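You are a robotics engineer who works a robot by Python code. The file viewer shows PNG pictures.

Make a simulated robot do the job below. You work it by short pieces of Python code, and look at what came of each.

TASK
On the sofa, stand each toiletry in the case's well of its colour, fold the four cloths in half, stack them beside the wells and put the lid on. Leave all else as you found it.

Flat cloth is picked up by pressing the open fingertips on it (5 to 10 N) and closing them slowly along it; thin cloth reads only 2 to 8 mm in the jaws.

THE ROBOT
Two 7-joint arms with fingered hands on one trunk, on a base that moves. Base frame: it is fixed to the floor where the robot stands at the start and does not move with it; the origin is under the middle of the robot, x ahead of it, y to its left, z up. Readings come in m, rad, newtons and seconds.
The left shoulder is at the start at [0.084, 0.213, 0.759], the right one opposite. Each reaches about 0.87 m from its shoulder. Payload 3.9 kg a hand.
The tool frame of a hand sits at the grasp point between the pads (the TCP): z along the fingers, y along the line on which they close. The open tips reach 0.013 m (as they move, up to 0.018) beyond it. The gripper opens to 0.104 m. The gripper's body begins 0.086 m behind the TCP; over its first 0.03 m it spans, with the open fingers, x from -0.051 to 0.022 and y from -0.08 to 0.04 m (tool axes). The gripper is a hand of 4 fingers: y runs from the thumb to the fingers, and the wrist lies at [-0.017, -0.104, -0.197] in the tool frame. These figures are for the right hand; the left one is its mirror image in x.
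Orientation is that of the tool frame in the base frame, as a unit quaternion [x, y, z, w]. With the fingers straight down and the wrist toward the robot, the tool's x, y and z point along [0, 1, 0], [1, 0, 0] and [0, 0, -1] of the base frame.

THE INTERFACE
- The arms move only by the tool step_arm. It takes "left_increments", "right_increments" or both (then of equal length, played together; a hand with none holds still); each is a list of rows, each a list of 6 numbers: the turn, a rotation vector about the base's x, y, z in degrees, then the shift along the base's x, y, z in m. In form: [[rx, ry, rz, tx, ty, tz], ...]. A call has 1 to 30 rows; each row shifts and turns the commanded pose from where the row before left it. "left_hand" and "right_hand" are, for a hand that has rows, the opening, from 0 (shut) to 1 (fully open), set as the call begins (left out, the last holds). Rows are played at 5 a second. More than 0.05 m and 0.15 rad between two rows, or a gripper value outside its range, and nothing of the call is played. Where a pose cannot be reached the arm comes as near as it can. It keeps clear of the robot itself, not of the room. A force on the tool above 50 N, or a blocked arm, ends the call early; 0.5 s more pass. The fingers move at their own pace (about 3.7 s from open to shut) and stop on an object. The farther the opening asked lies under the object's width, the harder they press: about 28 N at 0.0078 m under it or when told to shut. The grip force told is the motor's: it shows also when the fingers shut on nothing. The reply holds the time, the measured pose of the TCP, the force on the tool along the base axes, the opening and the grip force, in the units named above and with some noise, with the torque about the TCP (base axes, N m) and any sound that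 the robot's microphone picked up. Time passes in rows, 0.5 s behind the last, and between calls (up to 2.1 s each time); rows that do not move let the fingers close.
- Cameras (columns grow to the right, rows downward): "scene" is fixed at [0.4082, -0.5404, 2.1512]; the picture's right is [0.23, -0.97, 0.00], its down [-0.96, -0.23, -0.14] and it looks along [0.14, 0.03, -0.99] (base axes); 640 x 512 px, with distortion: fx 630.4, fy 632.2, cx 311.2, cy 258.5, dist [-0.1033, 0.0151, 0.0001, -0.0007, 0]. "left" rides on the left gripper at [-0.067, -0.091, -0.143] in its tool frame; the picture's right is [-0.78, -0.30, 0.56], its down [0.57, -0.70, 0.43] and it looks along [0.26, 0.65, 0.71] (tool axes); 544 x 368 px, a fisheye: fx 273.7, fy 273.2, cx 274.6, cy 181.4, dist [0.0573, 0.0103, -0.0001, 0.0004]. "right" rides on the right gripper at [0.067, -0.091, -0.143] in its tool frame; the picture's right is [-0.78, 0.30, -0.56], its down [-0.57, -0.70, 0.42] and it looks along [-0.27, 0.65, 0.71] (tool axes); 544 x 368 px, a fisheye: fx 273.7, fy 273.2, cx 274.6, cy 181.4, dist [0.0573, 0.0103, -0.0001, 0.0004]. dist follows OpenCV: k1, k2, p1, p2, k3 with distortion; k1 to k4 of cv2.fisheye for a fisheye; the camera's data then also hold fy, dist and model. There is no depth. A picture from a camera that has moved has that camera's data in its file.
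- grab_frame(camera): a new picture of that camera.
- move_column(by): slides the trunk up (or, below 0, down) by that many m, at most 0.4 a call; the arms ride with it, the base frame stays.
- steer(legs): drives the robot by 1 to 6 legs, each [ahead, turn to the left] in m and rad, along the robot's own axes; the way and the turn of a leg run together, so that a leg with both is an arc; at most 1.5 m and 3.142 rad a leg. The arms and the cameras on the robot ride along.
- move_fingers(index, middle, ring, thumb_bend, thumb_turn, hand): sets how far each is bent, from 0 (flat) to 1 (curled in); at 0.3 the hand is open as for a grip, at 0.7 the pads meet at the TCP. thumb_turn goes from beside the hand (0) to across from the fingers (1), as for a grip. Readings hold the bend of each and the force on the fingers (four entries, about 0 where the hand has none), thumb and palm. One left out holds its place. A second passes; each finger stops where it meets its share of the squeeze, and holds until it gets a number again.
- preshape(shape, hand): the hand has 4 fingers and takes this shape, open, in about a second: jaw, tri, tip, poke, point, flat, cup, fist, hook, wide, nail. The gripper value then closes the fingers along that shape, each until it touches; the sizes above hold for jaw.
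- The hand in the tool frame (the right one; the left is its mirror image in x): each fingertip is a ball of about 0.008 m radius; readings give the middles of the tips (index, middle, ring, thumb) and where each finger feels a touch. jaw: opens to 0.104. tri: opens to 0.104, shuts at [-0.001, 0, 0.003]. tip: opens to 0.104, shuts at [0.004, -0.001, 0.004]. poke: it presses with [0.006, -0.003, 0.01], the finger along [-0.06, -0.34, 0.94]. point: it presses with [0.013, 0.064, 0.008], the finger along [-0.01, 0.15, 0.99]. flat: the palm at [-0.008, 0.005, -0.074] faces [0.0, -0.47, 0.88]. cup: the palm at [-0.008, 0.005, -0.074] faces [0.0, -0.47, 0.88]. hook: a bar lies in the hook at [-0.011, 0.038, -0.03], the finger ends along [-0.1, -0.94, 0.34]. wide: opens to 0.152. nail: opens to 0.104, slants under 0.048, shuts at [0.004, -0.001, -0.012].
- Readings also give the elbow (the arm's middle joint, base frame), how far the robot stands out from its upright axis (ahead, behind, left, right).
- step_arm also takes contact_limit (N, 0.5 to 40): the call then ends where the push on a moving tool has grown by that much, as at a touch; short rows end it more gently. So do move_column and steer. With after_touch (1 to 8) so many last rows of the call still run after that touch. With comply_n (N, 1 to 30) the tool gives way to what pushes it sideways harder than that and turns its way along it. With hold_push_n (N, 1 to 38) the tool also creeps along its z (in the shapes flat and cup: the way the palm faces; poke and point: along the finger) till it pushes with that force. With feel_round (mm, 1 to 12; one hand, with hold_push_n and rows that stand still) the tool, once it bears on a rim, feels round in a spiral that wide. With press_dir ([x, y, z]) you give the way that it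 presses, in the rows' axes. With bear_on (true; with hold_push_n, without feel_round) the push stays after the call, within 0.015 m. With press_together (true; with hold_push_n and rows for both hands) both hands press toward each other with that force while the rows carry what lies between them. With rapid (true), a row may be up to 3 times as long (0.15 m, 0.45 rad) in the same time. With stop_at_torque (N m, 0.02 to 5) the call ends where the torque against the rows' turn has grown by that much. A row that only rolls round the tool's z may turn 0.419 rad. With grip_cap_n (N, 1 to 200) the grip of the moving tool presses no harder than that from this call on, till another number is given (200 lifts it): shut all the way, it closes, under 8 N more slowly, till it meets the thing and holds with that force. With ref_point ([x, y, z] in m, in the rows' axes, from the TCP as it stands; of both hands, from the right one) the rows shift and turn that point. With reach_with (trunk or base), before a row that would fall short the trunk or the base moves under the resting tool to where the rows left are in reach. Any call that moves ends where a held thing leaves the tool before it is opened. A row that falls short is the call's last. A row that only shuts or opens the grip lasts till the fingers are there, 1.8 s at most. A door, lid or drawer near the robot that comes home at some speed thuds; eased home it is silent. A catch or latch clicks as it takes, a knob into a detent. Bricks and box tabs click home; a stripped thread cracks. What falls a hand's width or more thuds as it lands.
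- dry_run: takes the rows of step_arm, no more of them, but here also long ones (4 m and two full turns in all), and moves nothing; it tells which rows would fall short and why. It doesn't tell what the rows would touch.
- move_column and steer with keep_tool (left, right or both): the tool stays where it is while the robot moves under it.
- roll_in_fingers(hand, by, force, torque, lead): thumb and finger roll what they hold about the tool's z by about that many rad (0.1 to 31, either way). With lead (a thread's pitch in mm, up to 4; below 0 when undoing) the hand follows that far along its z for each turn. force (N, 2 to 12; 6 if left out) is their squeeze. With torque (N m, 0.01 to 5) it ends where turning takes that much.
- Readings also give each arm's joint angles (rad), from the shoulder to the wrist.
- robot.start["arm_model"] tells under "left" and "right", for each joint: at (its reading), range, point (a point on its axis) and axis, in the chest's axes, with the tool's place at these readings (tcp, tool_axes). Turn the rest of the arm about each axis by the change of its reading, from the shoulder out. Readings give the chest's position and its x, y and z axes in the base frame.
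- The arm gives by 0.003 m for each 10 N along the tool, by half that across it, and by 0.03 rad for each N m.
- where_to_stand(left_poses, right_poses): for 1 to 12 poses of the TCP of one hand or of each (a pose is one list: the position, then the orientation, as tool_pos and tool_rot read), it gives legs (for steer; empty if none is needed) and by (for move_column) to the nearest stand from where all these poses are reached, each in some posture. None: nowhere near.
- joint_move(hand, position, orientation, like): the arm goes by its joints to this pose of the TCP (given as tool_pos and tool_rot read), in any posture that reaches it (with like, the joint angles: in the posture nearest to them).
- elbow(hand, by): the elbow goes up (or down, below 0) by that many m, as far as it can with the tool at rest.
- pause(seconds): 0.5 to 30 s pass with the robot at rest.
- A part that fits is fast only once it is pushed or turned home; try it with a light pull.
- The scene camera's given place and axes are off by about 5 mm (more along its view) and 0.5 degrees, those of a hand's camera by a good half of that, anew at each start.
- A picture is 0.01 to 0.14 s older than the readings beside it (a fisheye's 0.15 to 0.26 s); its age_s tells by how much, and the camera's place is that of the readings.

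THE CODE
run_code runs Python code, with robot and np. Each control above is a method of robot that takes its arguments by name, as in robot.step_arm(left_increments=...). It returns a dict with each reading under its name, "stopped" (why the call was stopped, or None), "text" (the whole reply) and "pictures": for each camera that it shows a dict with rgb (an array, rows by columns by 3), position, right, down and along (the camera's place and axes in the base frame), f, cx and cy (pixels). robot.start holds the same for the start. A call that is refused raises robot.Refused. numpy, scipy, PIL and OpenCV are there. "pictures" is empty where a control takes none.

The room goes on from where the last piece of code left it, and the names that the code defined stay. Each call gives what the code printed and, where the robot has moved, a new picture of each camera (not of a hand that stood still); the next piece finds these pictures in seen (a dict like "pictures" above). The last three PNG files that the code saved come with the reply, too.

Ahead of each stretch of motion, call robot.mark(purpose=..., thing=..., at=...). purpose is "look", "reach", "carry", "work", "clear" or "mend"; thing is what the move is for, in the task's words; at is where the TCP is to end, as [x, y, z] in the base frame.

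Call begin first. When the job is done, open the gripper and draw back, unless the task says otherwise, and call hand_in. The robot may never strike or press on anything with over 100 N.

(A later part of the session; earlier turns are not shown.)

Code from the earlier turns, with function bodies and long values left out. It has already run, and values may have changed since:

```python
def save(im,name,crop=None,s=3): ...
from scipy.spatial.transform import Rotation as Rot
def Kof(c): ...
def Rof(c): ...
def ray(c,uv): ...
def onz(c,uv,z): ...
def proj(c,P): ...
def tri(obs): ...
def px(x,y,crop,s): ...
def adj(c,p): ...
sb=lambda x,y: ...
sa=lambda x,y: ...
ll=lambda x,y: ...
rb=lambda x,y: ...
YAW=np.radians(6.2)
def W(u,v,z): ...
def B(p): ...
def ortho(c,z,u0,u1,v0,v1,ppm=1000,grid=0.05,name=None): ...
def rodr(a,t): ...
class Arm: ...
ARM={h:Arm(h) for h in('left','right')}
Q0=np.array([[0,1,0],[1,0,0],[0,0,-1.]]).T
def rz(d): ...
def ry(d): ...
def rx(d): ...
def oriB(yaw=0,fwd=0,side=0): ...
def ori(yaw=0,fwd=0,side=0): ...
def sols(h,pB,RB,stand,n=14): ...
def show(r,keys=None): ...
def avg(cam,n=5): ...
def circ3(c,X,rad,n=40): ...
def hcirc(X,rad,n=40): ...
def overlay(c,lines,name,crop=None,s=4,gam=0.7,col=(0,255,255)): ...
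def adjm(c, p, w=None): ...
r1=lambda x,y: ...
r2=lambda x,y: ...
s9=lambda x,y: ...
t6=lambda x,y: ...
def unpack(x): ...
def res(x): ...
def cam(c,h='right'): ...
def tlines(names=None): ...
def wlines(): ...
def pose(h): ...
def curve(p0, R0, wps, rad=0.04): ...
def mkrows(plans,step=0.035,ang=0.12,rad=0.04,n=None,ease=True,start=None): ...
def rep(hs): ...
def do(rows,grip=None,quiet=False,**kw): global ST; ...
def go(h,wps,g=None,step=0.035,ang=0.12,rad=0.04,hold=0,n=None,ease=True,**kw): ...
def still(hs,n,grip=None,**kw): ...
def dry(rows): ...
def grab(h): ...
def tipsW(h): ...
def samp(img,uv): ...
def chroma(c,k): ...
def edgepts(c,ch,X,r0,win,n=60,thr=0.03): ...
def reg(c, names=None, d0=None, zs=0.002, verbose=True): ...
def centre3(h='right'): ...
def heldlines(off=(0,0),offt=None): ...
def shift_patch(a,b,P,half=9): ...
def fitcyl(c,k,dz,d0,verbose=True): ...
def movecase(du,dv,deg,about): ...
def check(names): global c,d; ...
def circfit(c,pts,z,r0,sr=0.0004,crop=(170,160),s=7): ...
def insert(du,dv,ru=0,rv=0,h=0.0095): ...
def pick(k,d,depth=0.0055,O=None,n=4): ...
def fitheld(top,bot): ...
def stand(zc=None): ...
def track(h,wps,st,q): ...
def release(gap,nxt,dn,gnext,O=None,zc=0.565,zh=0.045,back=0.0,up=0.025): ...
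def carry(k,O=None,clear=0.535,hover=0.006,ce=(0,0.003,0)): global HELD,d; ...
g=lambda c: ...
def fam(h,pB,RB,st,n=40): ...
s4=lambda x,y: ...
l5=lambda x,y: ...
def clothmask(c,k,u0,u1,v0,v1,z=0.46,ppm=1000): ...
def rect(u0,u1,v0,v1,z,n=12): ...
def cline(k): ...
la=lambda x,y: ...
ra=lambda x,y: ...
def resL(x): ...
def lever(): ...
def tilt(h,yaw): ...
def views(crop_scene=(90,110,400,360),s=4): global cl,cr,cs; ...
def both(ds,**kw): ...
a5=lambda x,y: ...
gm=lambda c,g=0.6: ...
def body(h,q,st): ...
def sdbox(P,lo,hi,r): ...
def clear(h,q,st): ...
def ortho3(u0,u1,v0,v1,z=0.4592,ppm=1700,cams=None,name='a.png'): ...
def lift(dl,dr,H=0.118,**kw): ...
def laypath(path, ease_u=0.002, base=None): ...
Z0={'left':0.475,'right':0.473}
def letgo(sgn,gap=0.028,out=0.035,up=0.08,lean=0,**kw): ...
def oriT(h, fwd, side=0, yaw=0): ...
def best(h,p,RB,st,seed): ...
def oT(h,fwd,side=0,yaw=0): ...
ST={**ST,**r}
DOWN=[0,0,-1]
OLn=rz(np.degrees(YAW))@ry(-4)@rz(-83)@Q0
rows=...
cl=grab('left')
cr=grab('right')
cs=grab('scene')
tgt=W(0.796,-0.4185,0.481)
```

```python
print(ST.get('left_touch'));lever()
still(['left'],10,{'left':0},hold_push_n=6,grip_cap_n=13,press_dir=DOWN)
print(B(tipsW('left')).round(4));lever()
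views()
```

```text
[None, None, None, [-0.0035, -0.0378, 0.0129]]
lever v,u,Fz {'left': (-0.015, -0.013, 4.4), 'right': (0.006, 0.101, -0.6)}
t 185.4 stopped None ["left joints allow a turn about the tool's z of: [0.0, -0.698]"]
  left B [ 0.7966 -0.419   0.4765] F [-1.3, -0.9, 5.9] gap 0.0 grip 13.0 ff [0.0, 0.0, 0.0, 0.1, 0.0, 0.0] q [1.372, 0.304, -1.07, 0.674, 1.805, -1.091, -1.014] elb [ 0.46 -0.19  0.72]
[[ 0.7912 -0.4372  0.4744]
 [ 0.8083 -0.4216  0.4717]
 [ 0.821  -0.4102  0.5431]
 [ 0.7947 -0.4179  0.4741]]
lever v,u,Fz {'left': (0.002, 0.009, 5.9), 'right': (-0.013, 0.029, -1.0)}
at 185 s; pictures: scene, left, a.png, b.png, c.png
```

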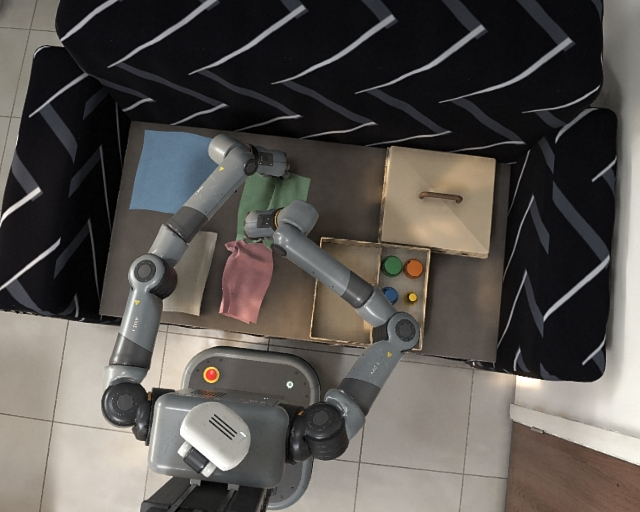

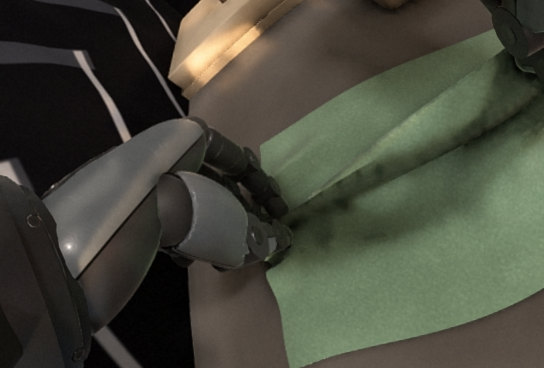

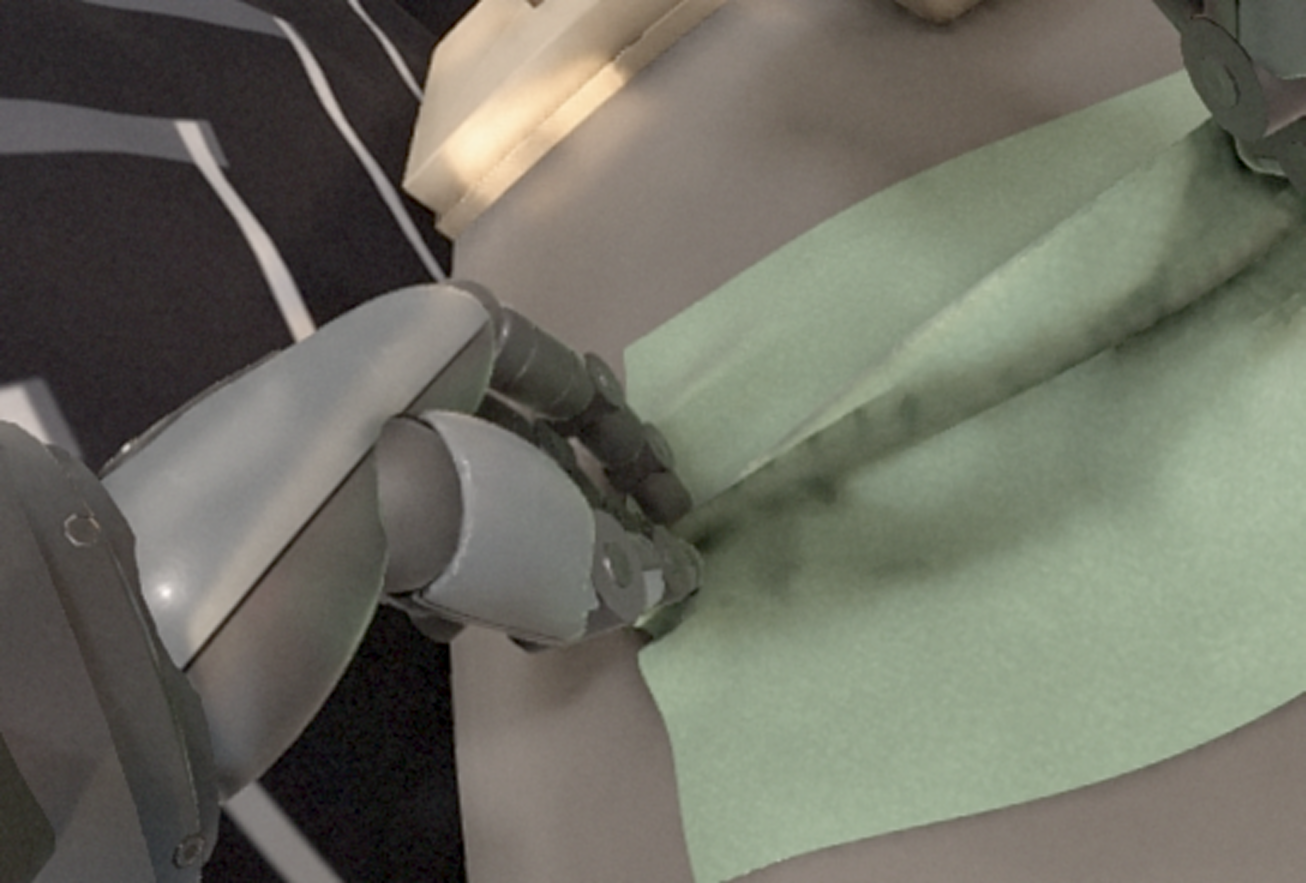

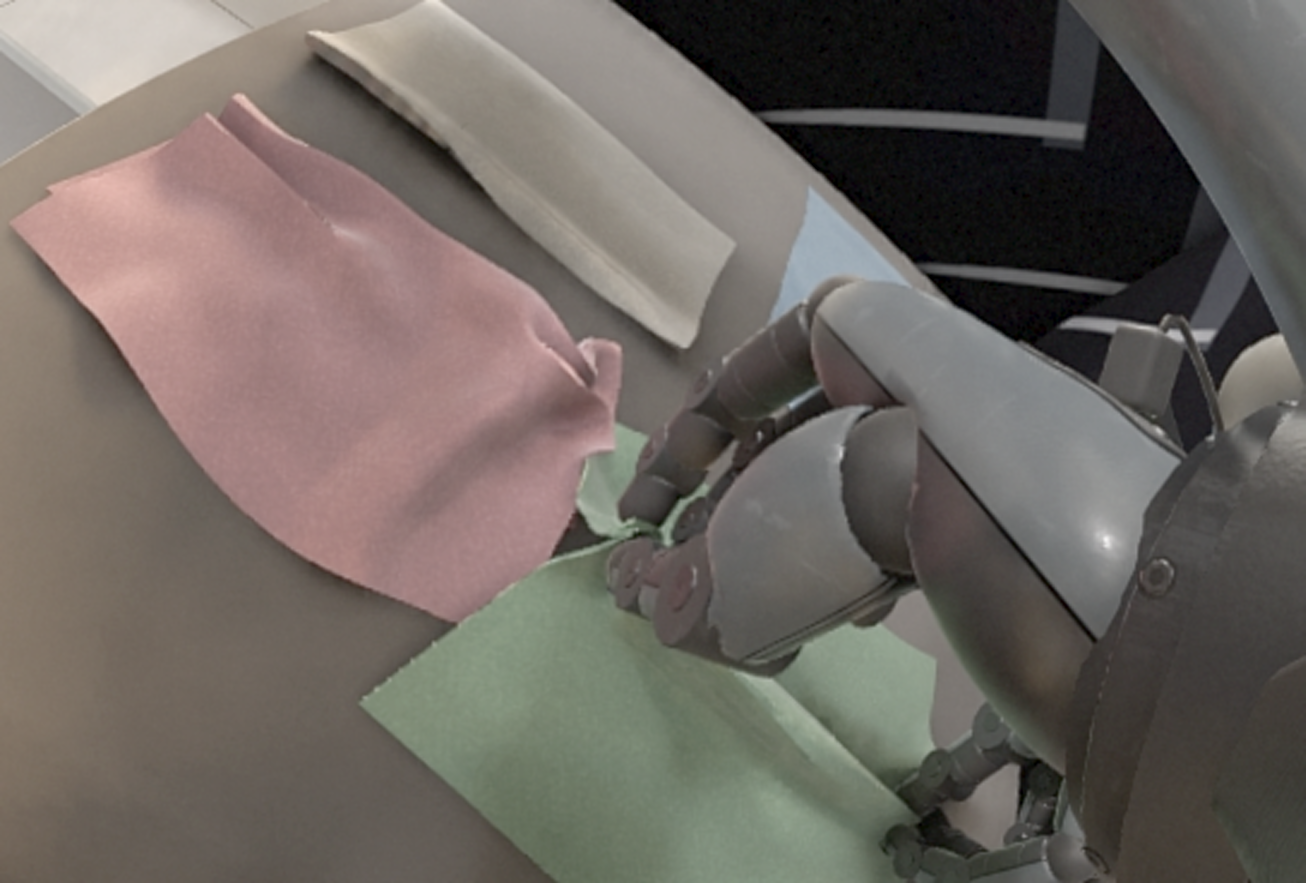

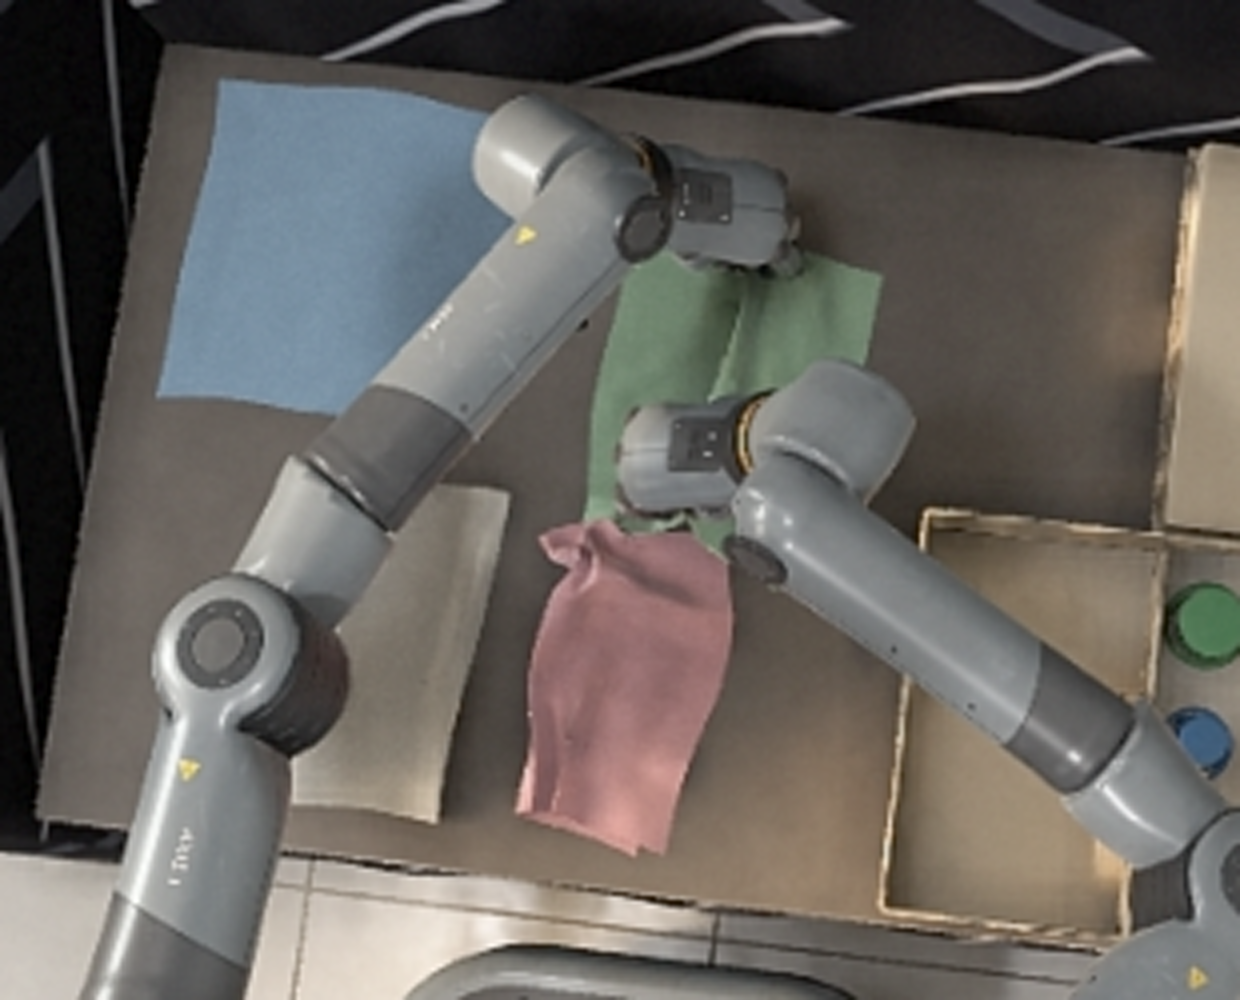

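```python
robot.mark(purpose="work",thing="green cloth",at=list(map(float,W(0.797,-0.419,0.595))))
do({'left':[[0,0,0,0,0,z] for z in(0.003,0.006,0.008,0.01,0.008)]})
print(B(tipsW('left')).round(4))
views()
```

```text
t 186.9 stopped None ["left joints allow a turn about the tool's z of: [0.0, -1.222]"]
  left B [ 0.7966 -0.4178  0.5078] F [-1.2, -0.2, -0.1] gap 0.0 grip 12.8 ff [0.1, 0.1, 0.0, 0.1, 0.1, 0.1] q [1.395, 0.356, -1.056, 0.756, 1.794, -1.122, -0.953] elb [ 0.46 -0.18  0.73]
[[ 0.7917 -0.4375  0.5044]
 [ 0.809  -0.4194  0.5026]
 [ 0.821  -0.4091  0.5745]
 [ 0.7936 -0.421   0.5066]]
at 187 s; pictures: scene, left, a.png, b.png, c.png
```

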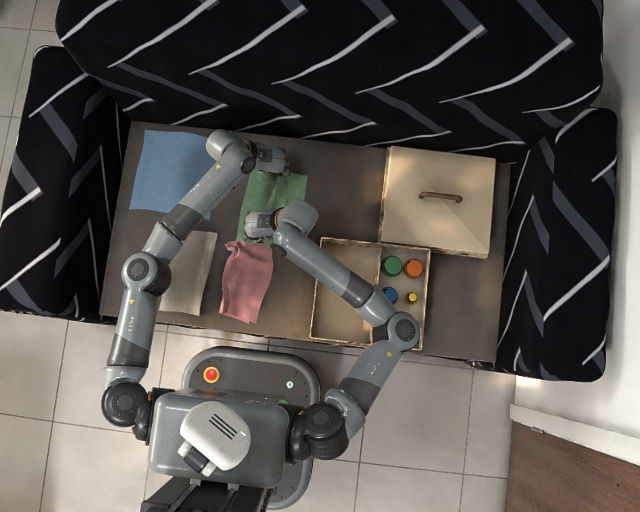

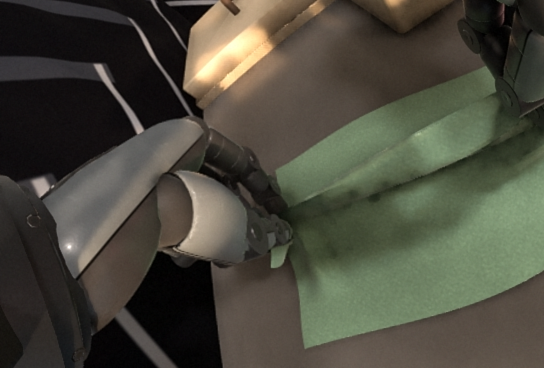

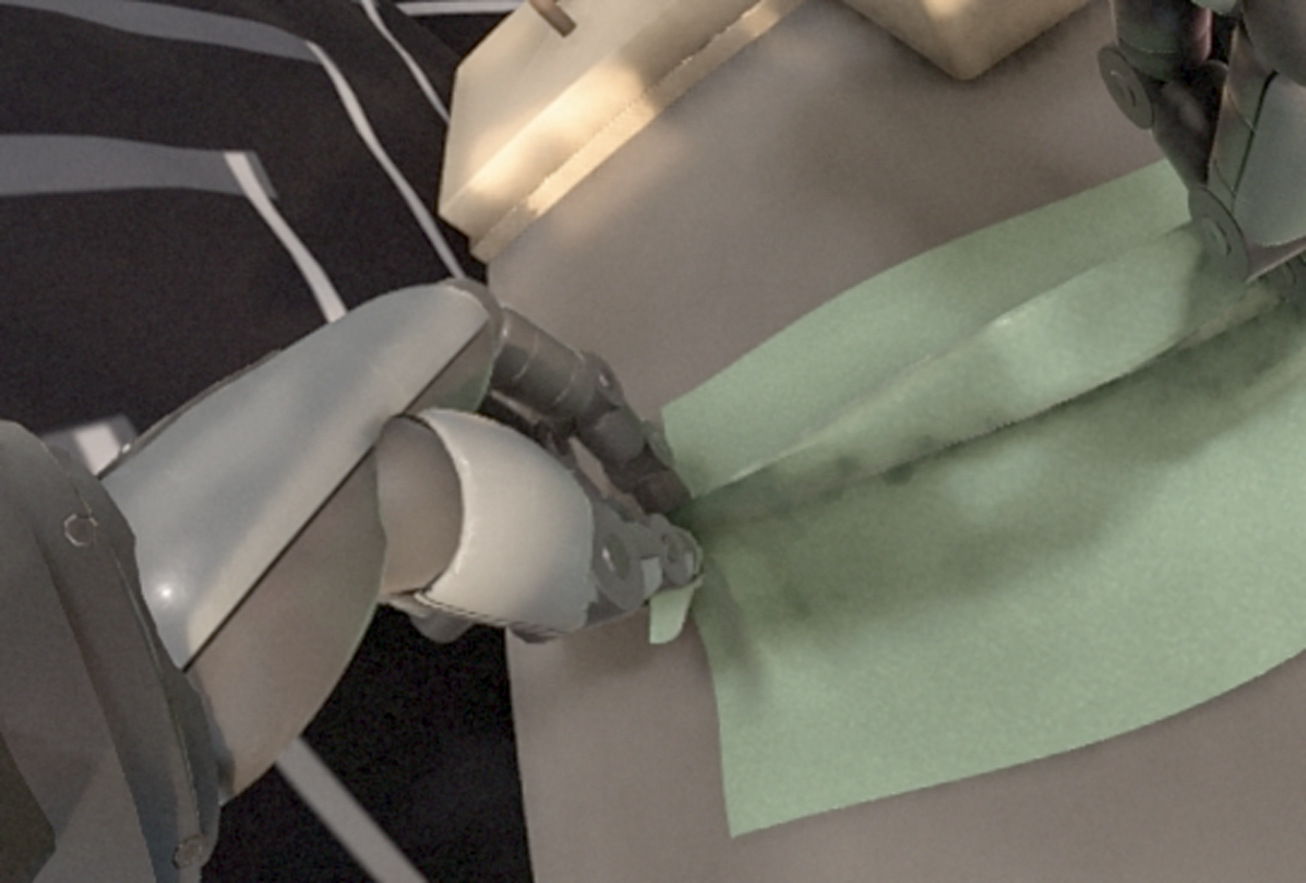

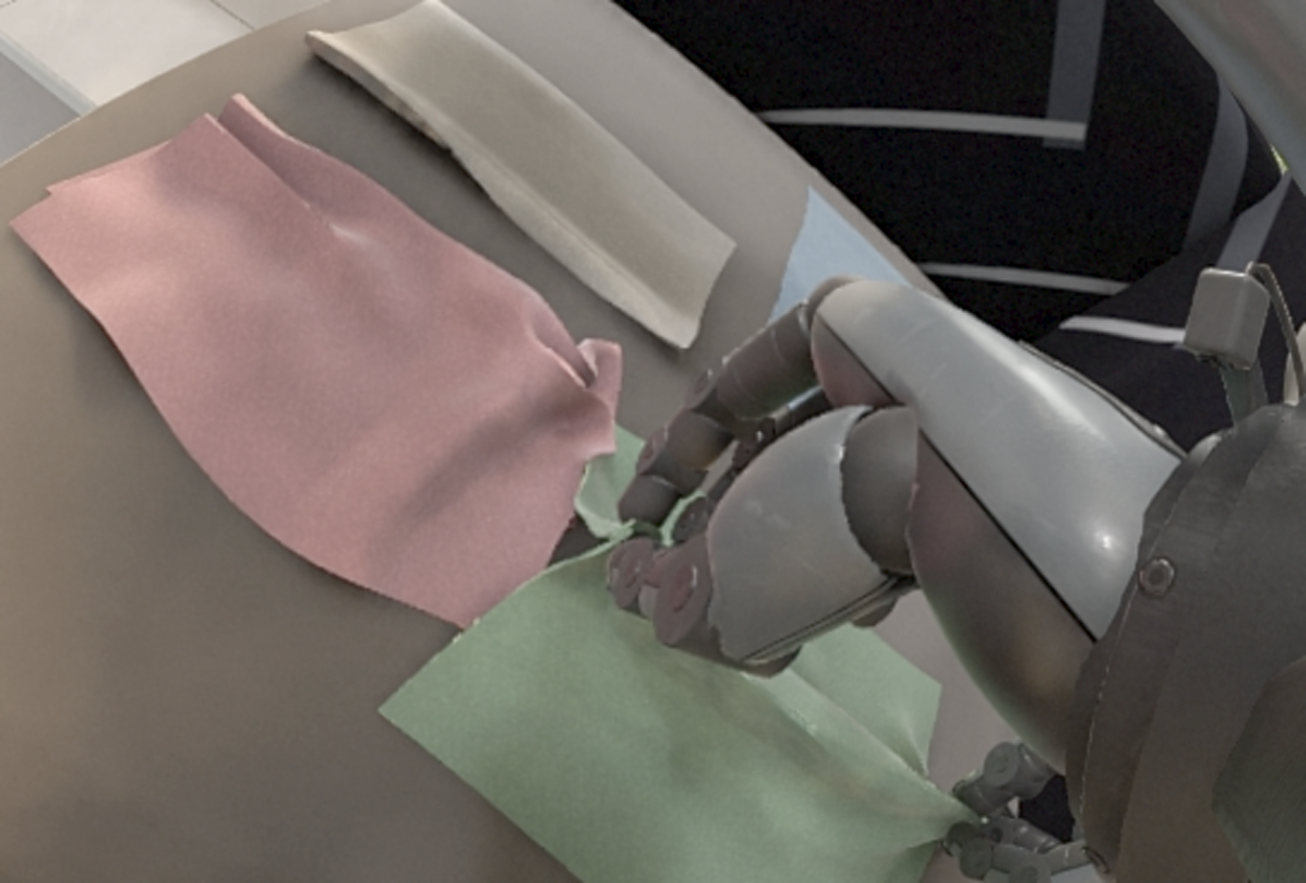

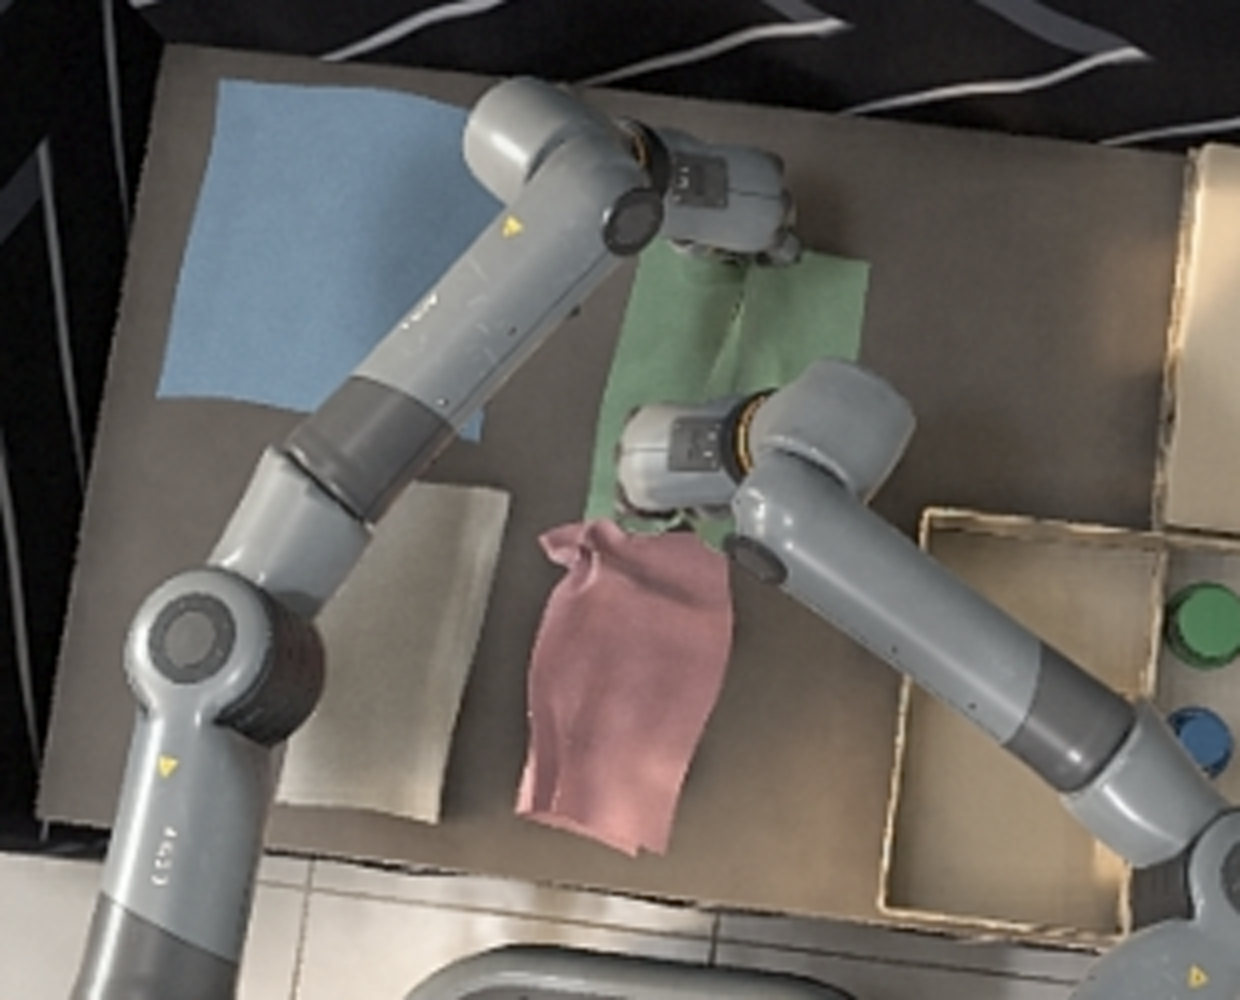

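```python
rep(['left','right'])
zs=np.array([0.005,0.01,0.014,0.017,0.017,0.014,0.009]);zs=zs/zs.sum();f=zs
rows={'left':[[0,0,0,*W(0.002*a,-0.002*a,0.089*a)] for a in zs],'right':[[0,0,0,*W(0.0035*a,-0.009*a,0.084*a)] for a in zs]}
dry(rows)
do(rows)
views()
```

```text
left B [ 0.7966 -0.4178  0.5078] F [-1.2, -0.2, -0.1] gap 0.0 grip 12.8 ff [0.1, 0.1, 0.0, 0.1, 0.1, 0.1] q [1.395, 0.356, -1.056, 0.756, 1.794, -1.122, -0.953] elb [ 0.46 -0.18  0.73]
  right B [ 0.6203 -0.4024  0.5101] F [1.5, 0.4, -0.6] gap 0.0065 grip 12.8 ff [0.0, 0.0, 0.0, 0.1, 0.1, 0.1] q [0.941, 0.749, -0.826, 1.813, 1.532, -1.237, -0.508] elb [ 0.4  -0.76  0.66]
every row is in reach
left fingertips at the last pose, as now bent (base frame): [[0.836, -0.352, 0.594], [0.851, -0.332, 0.592], [0.863, -0.32, 0.664], [0.837, -0.334, 0.596]]
right fingertips at the last pose, as now bent (base frame): [[0.655, -0.33, 0.592], [0.675, -0.341, 0.59], [0.695, -0.343, 0.659], [0.662, -0.348, 0.594]]
t 188.7 stopped None ["left joints allow a turn about the tool's z of: [0.0, -1.222]", "right joints allow a turn about the tool's z of: [2.443, -1.222]"]
  left B [ 0.7986 -0.42    0.5973] F [-0.4, -0.2, 0.6] gap 0.0 grip 12.8 ff [0.1, 0.1, 0.1, 0.0, 0.0, 0.1] q [1.524, 0.403, -1.035, 0.77, 1.836, -1.229, -0.88] elb [ 0.46 -0.18  0.77]
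  right B [ 0.6236 -0.4113  0.594 ] F [1.2, 0.3, -0.8] gap 0.0065 grip 13.2 ff [0.0, 0.1, 0.0, 0.0, 0.0, 0.1] q [1.051, 0.787, -0.724, 1.822, 1.648, -1.36, -0.449] elb [ 0.41 -0.77  0.69]
at 190 s; pictures: scene, right, left, a.png, b.png, c.png
```

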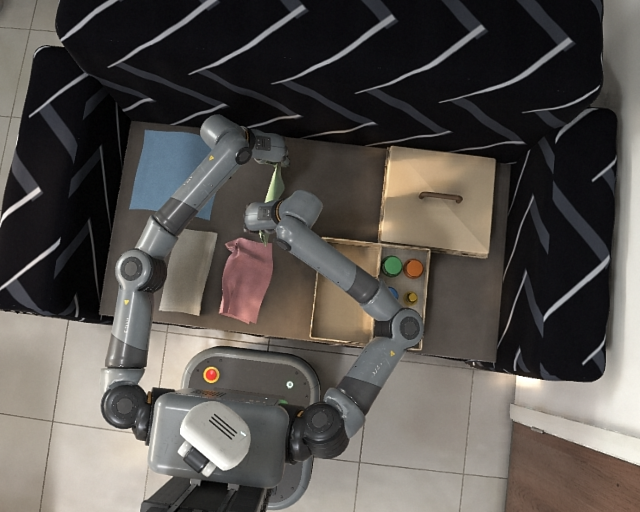

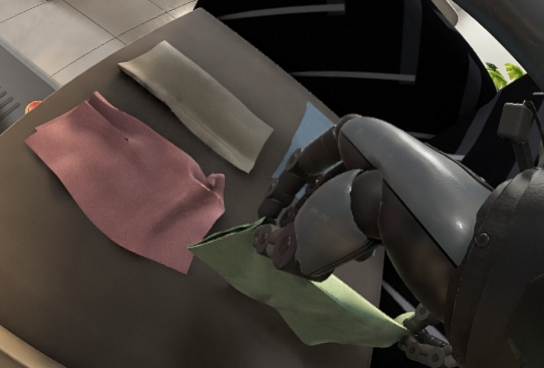

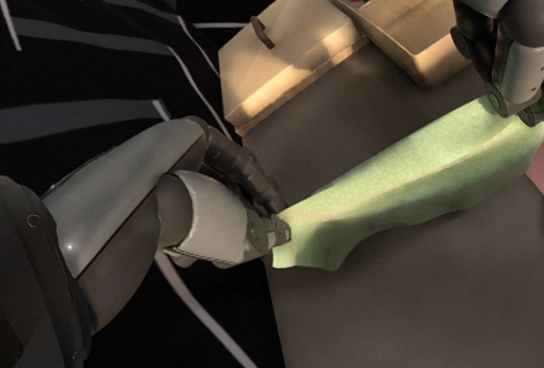

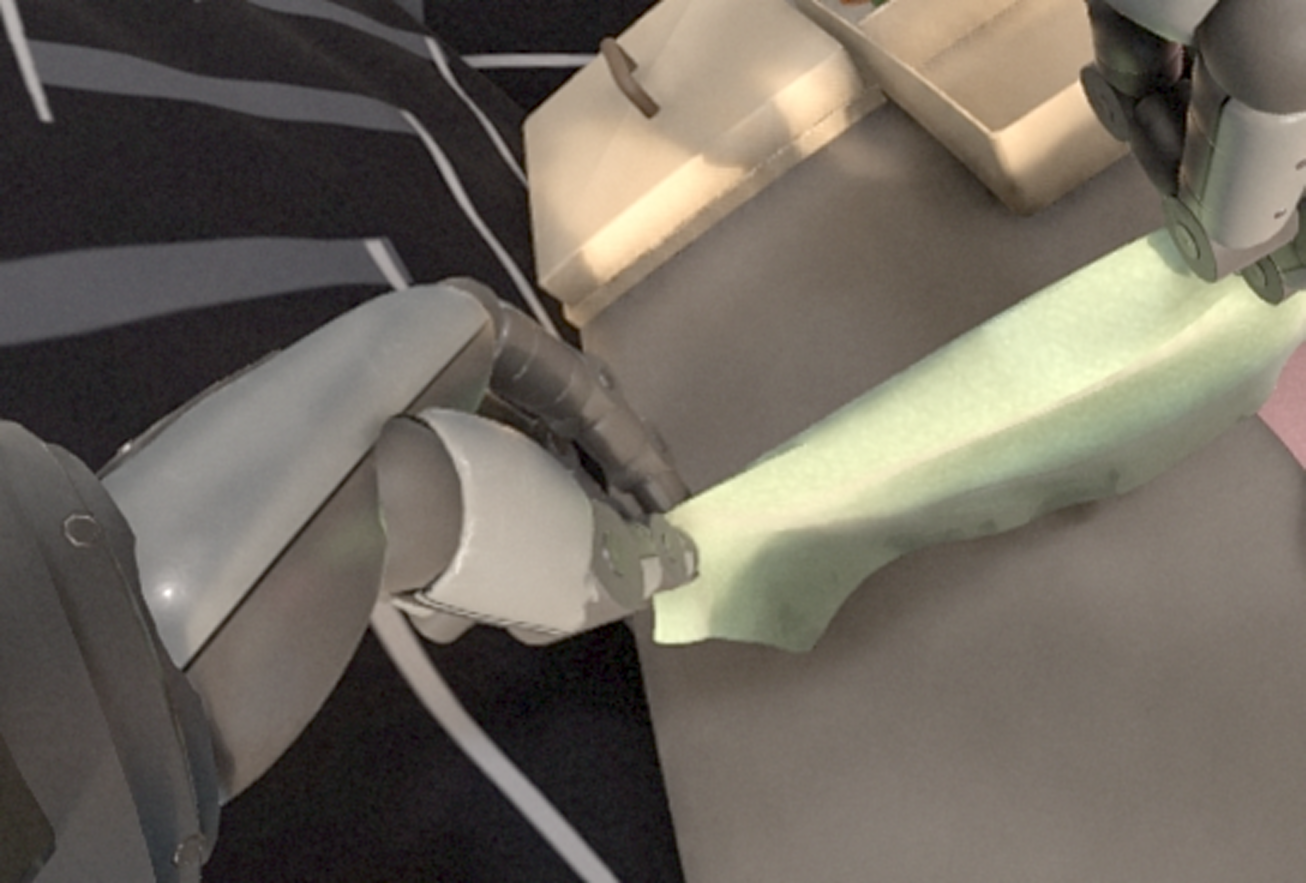

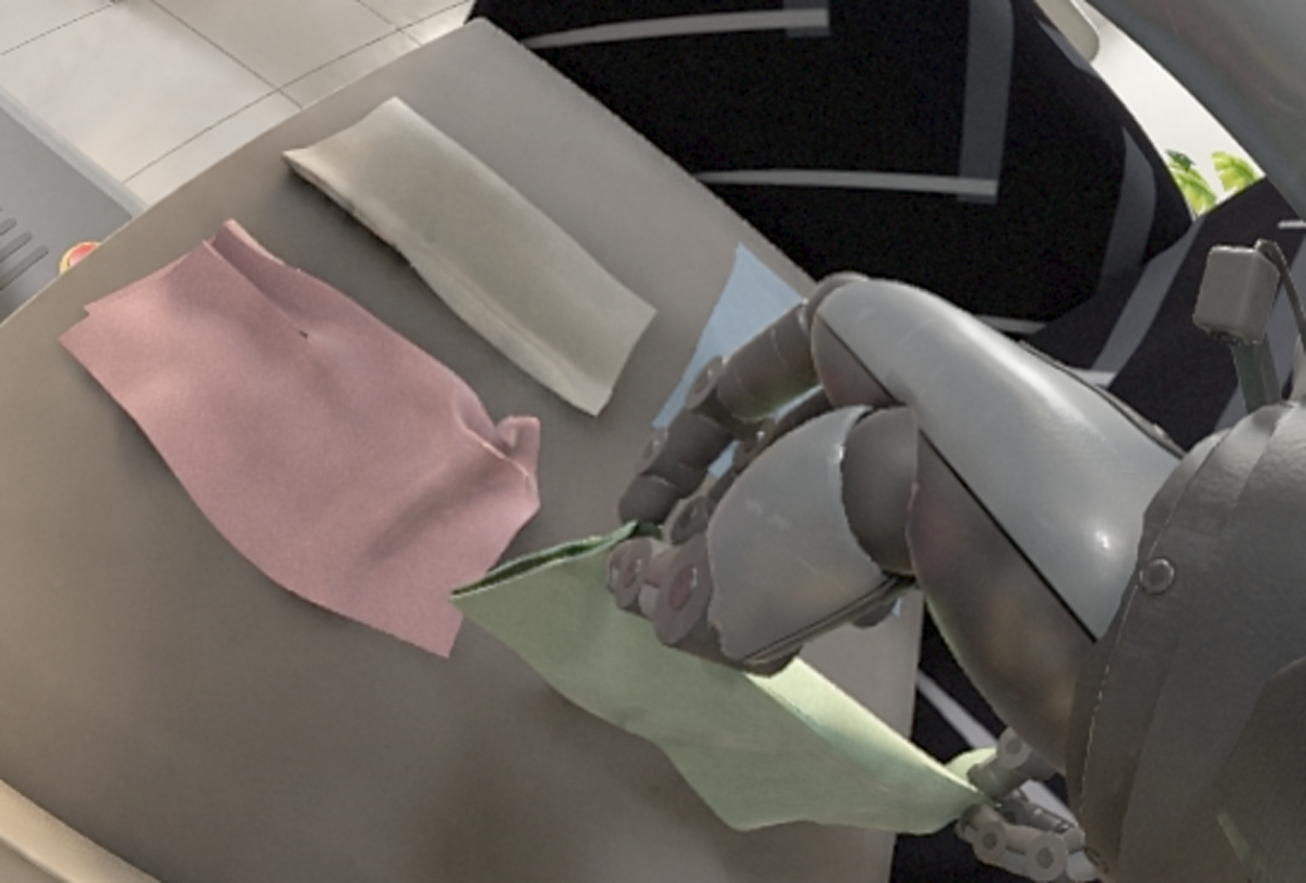

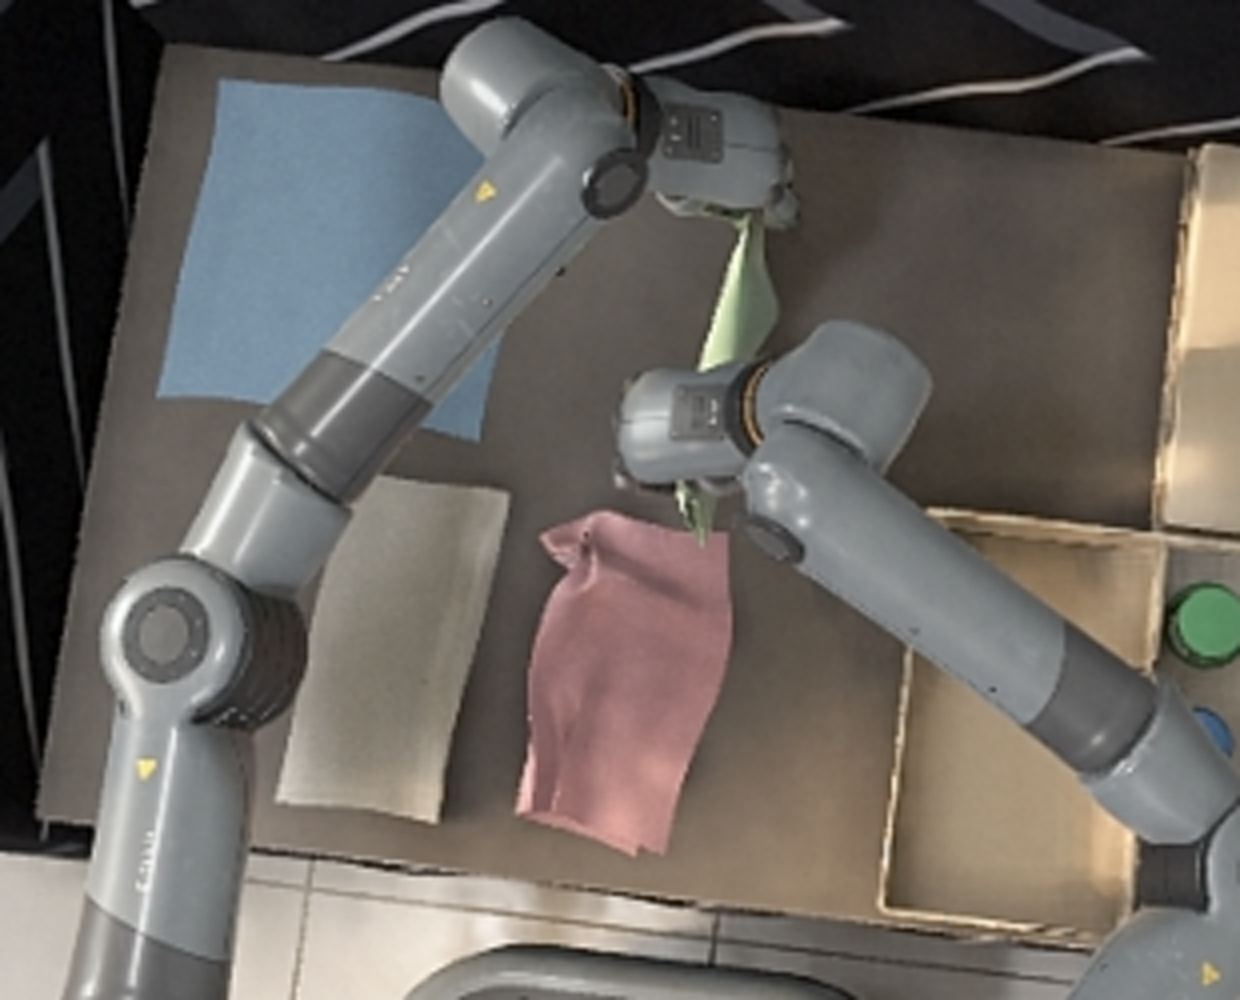

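```python
cs=cam(avg('scene'),'scene')
ortho3(0.36,0.92,-0.70,0.0,z=0.462,ppm=1300,cams=(cs,cr))
st=stand();print(st)
ql=np.array(ST['left_joint angles']);qr=np.array(ST['right_joint angles'])
for zc in(0.70,0.75,0.82):
  for v in(-0.25,-0.3,-0.42,-0.45,-0.55):
    o=[]
    for u in(0.80,0.815,0.83,0.845):
        q,e,el=best('left',(u,v,0.477),ry(-4)@rz(-83)@Q0,stand(zc),ql);o.append((u,round(float(np.ravel(e)[0]),4),round(q[3],2)))
    print(zc,v,o)
print(ARM['left'].rg.T,ARM['right'].rg.T)
```

```text
(np.float64(0.08363176395784018), np.float64(-0.4023857453455578), np.float64(0.37493918390813064), np.float64(0.7526))
0.7 -0.25 [(0.8, 0.0001, np.float64(0.89)), (0.815, 0.0001, np.float64(0.67)), (0.83, 0.0054, np.float64(0.36)), (0.845, 0.0225, np.float64(0.16))]
0.7 -0.3 [(0.8, 0.0, np.float64(0.9)), (0.815, 0.0002, np.float64(0.69)), (0.83, 0.0045, np.float64(0.36)), (0.845, 0.0212, np.float64(0.17))]
0.7 -0.42 [(0.8, 0.0001, np.float64(0.73)), (0.815, 0.003, np.float64(0.36)), (0.83, 0.0185, np.float64(0.2)), (0.845, 0.0347, np.float64(0.18))]
0.7 -0.45 [(0.8, 0.0002, np.float64(0.59)), (0.815, 0.0084, np.float64(0.36)), (0.83, 0.0264, np.float64(0.13)), (0.845, 0.0412, np.float64(0.28))]
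0.7 -0.55 [(0.8, 0.0304, np.float64(0.11)), (0.815, 0.0451, np.float64(0.26)), (0.83, 0.0576, np.float64(0.28)), (0.845, 0.0725, np.float64(0.25))]
0.75 -0.25 [(0.8, 0.0002, np.float64(0.82)), (0.815, 0.0003, np.float64(0.54)), (0.83, 0.0098, np.float64(0.41)), (0.845, 0.0281, np.float64(0.19))]
0.75 -0.3 [(0.8, 0.0001, np.float64(0.84)), (0.815, 0.0003, np.float64(0.58)), (0.83, 0.0088, np.float64(0.36)), (0.845, 0.0267, np.float64(0.15))]
0.75 -0.42 [(0.8, 0.0003, np.float64(0.62)), (0.815, 0.0074, np.float64(0.36)), (0.83, 0.0262, np.float64(0.18)), (0.845, 0.0409, np.float64(0.24))]
0.75 -0.45 [(0.8, 0.0011, np.float64(0.36)), (0.815, 0.0148, np.float64(0.24)), (0.83, 0.0318, np.float64(0.1)), (0.845, 0.0461, np.float64(0.3))]
0.75 -0.55 [(0.8, 0.036, np.float64(0.07)), (0.815, 0.0488, np.float64(0.3)), (0.83, 0.0641, np.float64(0.28)), (0.845, 0.0796, np.float64(0.25))]
0.82 -0.25 [(0.8, 0.0002, np.float64(0.56)), (0.815, 0.0088, np.float64(0.36)), (0.83, 0.0284, np.float64(0.49)), (0.845, 0.0416, np.float64(0.22))]
0.82 -0.3 [(0.8, 0.0001, np.float64(0.59)), (0.815, 0.008, np.float64(0.36)), (0.83, 0.0262, np.float64(0.59)), (0.845, 0.0408, np.float64(0.18))]
0.82 -0.42 [(0.8, 0.007, np.float64(0.36)), (0.815, 0.0264, np.float64(0.19)), (0.83, 0.0383, np.float64(0.06)), (0.845, 0.0531, np.float64(0.29))]
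0.82 -0.45 [(0.8, 0.0143, np.float64(0.48)), (0.815, 0.0334, np.float64(0.17)), (0.83, 0.0482, np.float64(0.23)), (0.845, 0.0602, np.float64(0.28))]
0.82 -0.55 [(0.8, 0.0532, np.float64(0.1)), (0.815, 0.0637, np.float64(0.04)), (0.83, 0.0808, np.float64(0.26)), (0.845, 0.0971, np.float64(0.24))]
[[-1.1519 -0.4014 -2.5656  0.0349 -2.8623 -2.0071 -3.002 ]
 [ 2.9671  2.5656  2.5656  2.5133  2.8623  2.0071  3.002 ]] [[-1.1519 -0.4014 -2.5656  0.0349 -2.8623 -2.0071 -3.002 ]
 [ 2.9671  2.5656  2.5656  2.5133  2.8623  2.0071  3.002 ]]
at 190 s; pictures: a.png
```

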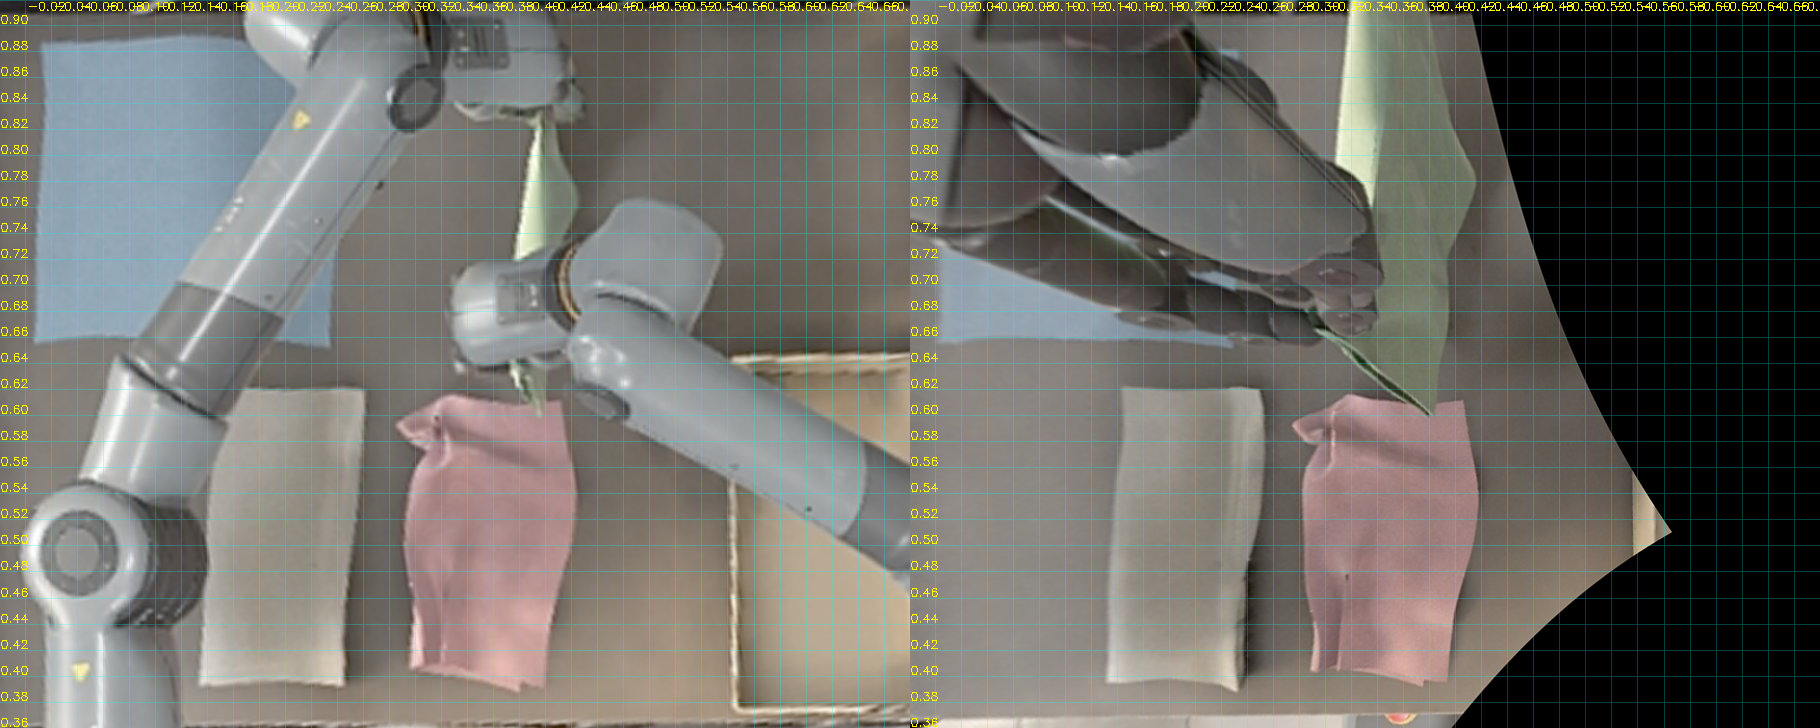

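```python
def t2(*obs):
    A=np.zeros((3,3));b=np.zeros(3);L=[]
    for c,uv in obs:
        d=np.ravel(ray(c,np.array([uv],float)));d=d/np.linalg.norm(d);p=np.array(c['position']);M=np.eye(3)-np.outer(d,d);A+=M;b+=M@p;L.append((M,p))
    x=np.linalg.solve(A,b);return B(x).round(4),[round(float(np.linalg.norm(M@(x-p))),4) for M,p in L]
def P24(x,y): return ((x+.5)/2.4-.5,(y+.5)/2.4-.5)
def PS(x,y): return (90+(x+.5)/4-.5,110+(y+.5)/4-.5)
print('near bottom',t2((cr,P24(452,597)),(cs,PS(703,545))))
print('far bottom',t2((cl,P24(808,652)),(cr,P24(740,830))))
print('far tip',t2((cl,P24(655,641)),(cr,P24(925,833))))
def linepath(path,near0,skew,sgn,span,R0,off={'left':(0,-0.002),'right':(-0.0015,0.006)}):
    # near0: map (u,v) of the near TCP at touch-down; path rows: (way along the lay, height over pinch height, lean)
    a=np.array([np.cos(np.radians(skew)),np.sin(np.radians(skew))]);n=np.array([-a[1],a[0]])*sgn;ax=W(a[0],a[1],0);plans={}
    for h in('left','right'):
        p0=np.array(near0)+(span*a if h=='left' else 0)+off[h]
        plans[h]=[(W(*(p0+s*n),Z0[h]+z),Rot.from_rotvec(np.radians(-sgn*l)*ax).as_matrix()@rz(skew)@R0[h]) for s,z,l in path]
    return plans
R0g={h:pose(h)[1] for h in('left','right')}
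sp=np.linalg.norm((B(pose('left')[0])-[0,-0.002,0]-B(pose('right')[0])+[-0.0015,0.006,0])[:2]);print(sp)
pl=linepath([(-0.004,0.125,3),(0.002,0.10,6),(0.012,0.083,8),(0.06,0.04,15),(0.103,0.012,18)],(0.639,-0.540),10,1,sp-0.0015,R0g)
rows=mkrows(pl,step=0.016,ang=0.07,rad=0.02);print(len(rows['left']));dry(rows)
```

```text
near bottom (array([ 0.5925, -0.4217,  0.5183]), [0.0001, 0.0001])
far bottom (array([ 0.8273, -0.4292,  0.4218]), [0.0089, 0.0089])
far tip (array([ 0.8416, -0.4234,  0.5374]), [0.0043, 0.0043])
0.17348021284639834
19
every row is in reach
left fingertips at the last pose, as now bent (base frame): [[0.83, -0.343, 0.49], [0.842, -0.322, 0.483], [0.846, -0.288, 0.548], [0.828, -0.326, 0.486]]
right fingertips at the last pose, as now bent (base frame): [[0.652, -0.355, 0.48], [0.674, -0.362, 0.482], [0.687, -0.34, 0.549], [0.661, -0.369, 0.487]]
at 190 s; pictures: scene
```

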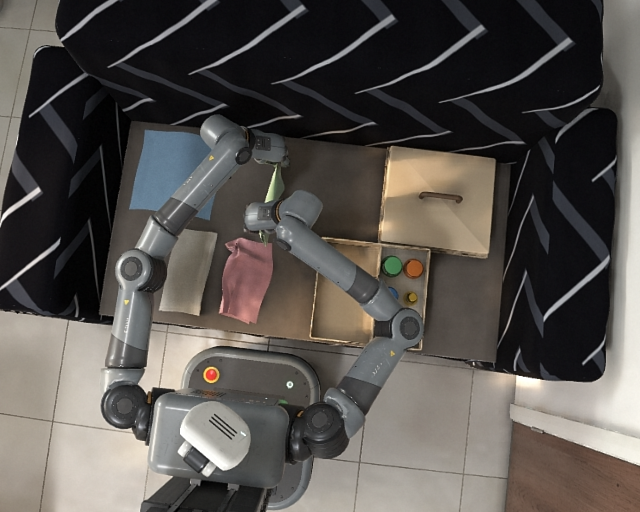

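```python
robot.mark(purpose="work",thing="green cloth",at=list(map(float,pl['right'][-1][0])))
do(mkrows({h:w[:1] for h,w in pl.items()},step=0.02,ang=0.07))
views()
```

```text
t 191.8 stopped None ["left joints allow a turn about the tool's z of: [0.0, -1.222]", "right joints allow a turn about the tool's z of: [2.967, -1.047]"]
  left B [ 0.8074 -0.5161  0.5988] F [0.2, -0.2, 0.6] gap 0.0 grip 13.0 ff [0.1, 0.2, 0.0, 0.0, 0.0, 0.0] q [1.642, 0.093, -0.99, 0.419, 1.735, -1.098, -0.754] elb [ 0.45 -0.27  0.78]
  right B [ 0.6378 -0.5379  0.5985] F [0.3, 0.4, -0.7] gap 0.0065 grip 13.1 ff [0.0, 0.0, 0.0, 0.0, 0.0, 0.1] q [0.988, 0.965, -0.602, 1.728, 1.841, -1.567, -0.829] elb [ 0.39 -0.81  0.7 ]
at 193 s; pictures: scene, right, left, a.png, b.png, c.png
```

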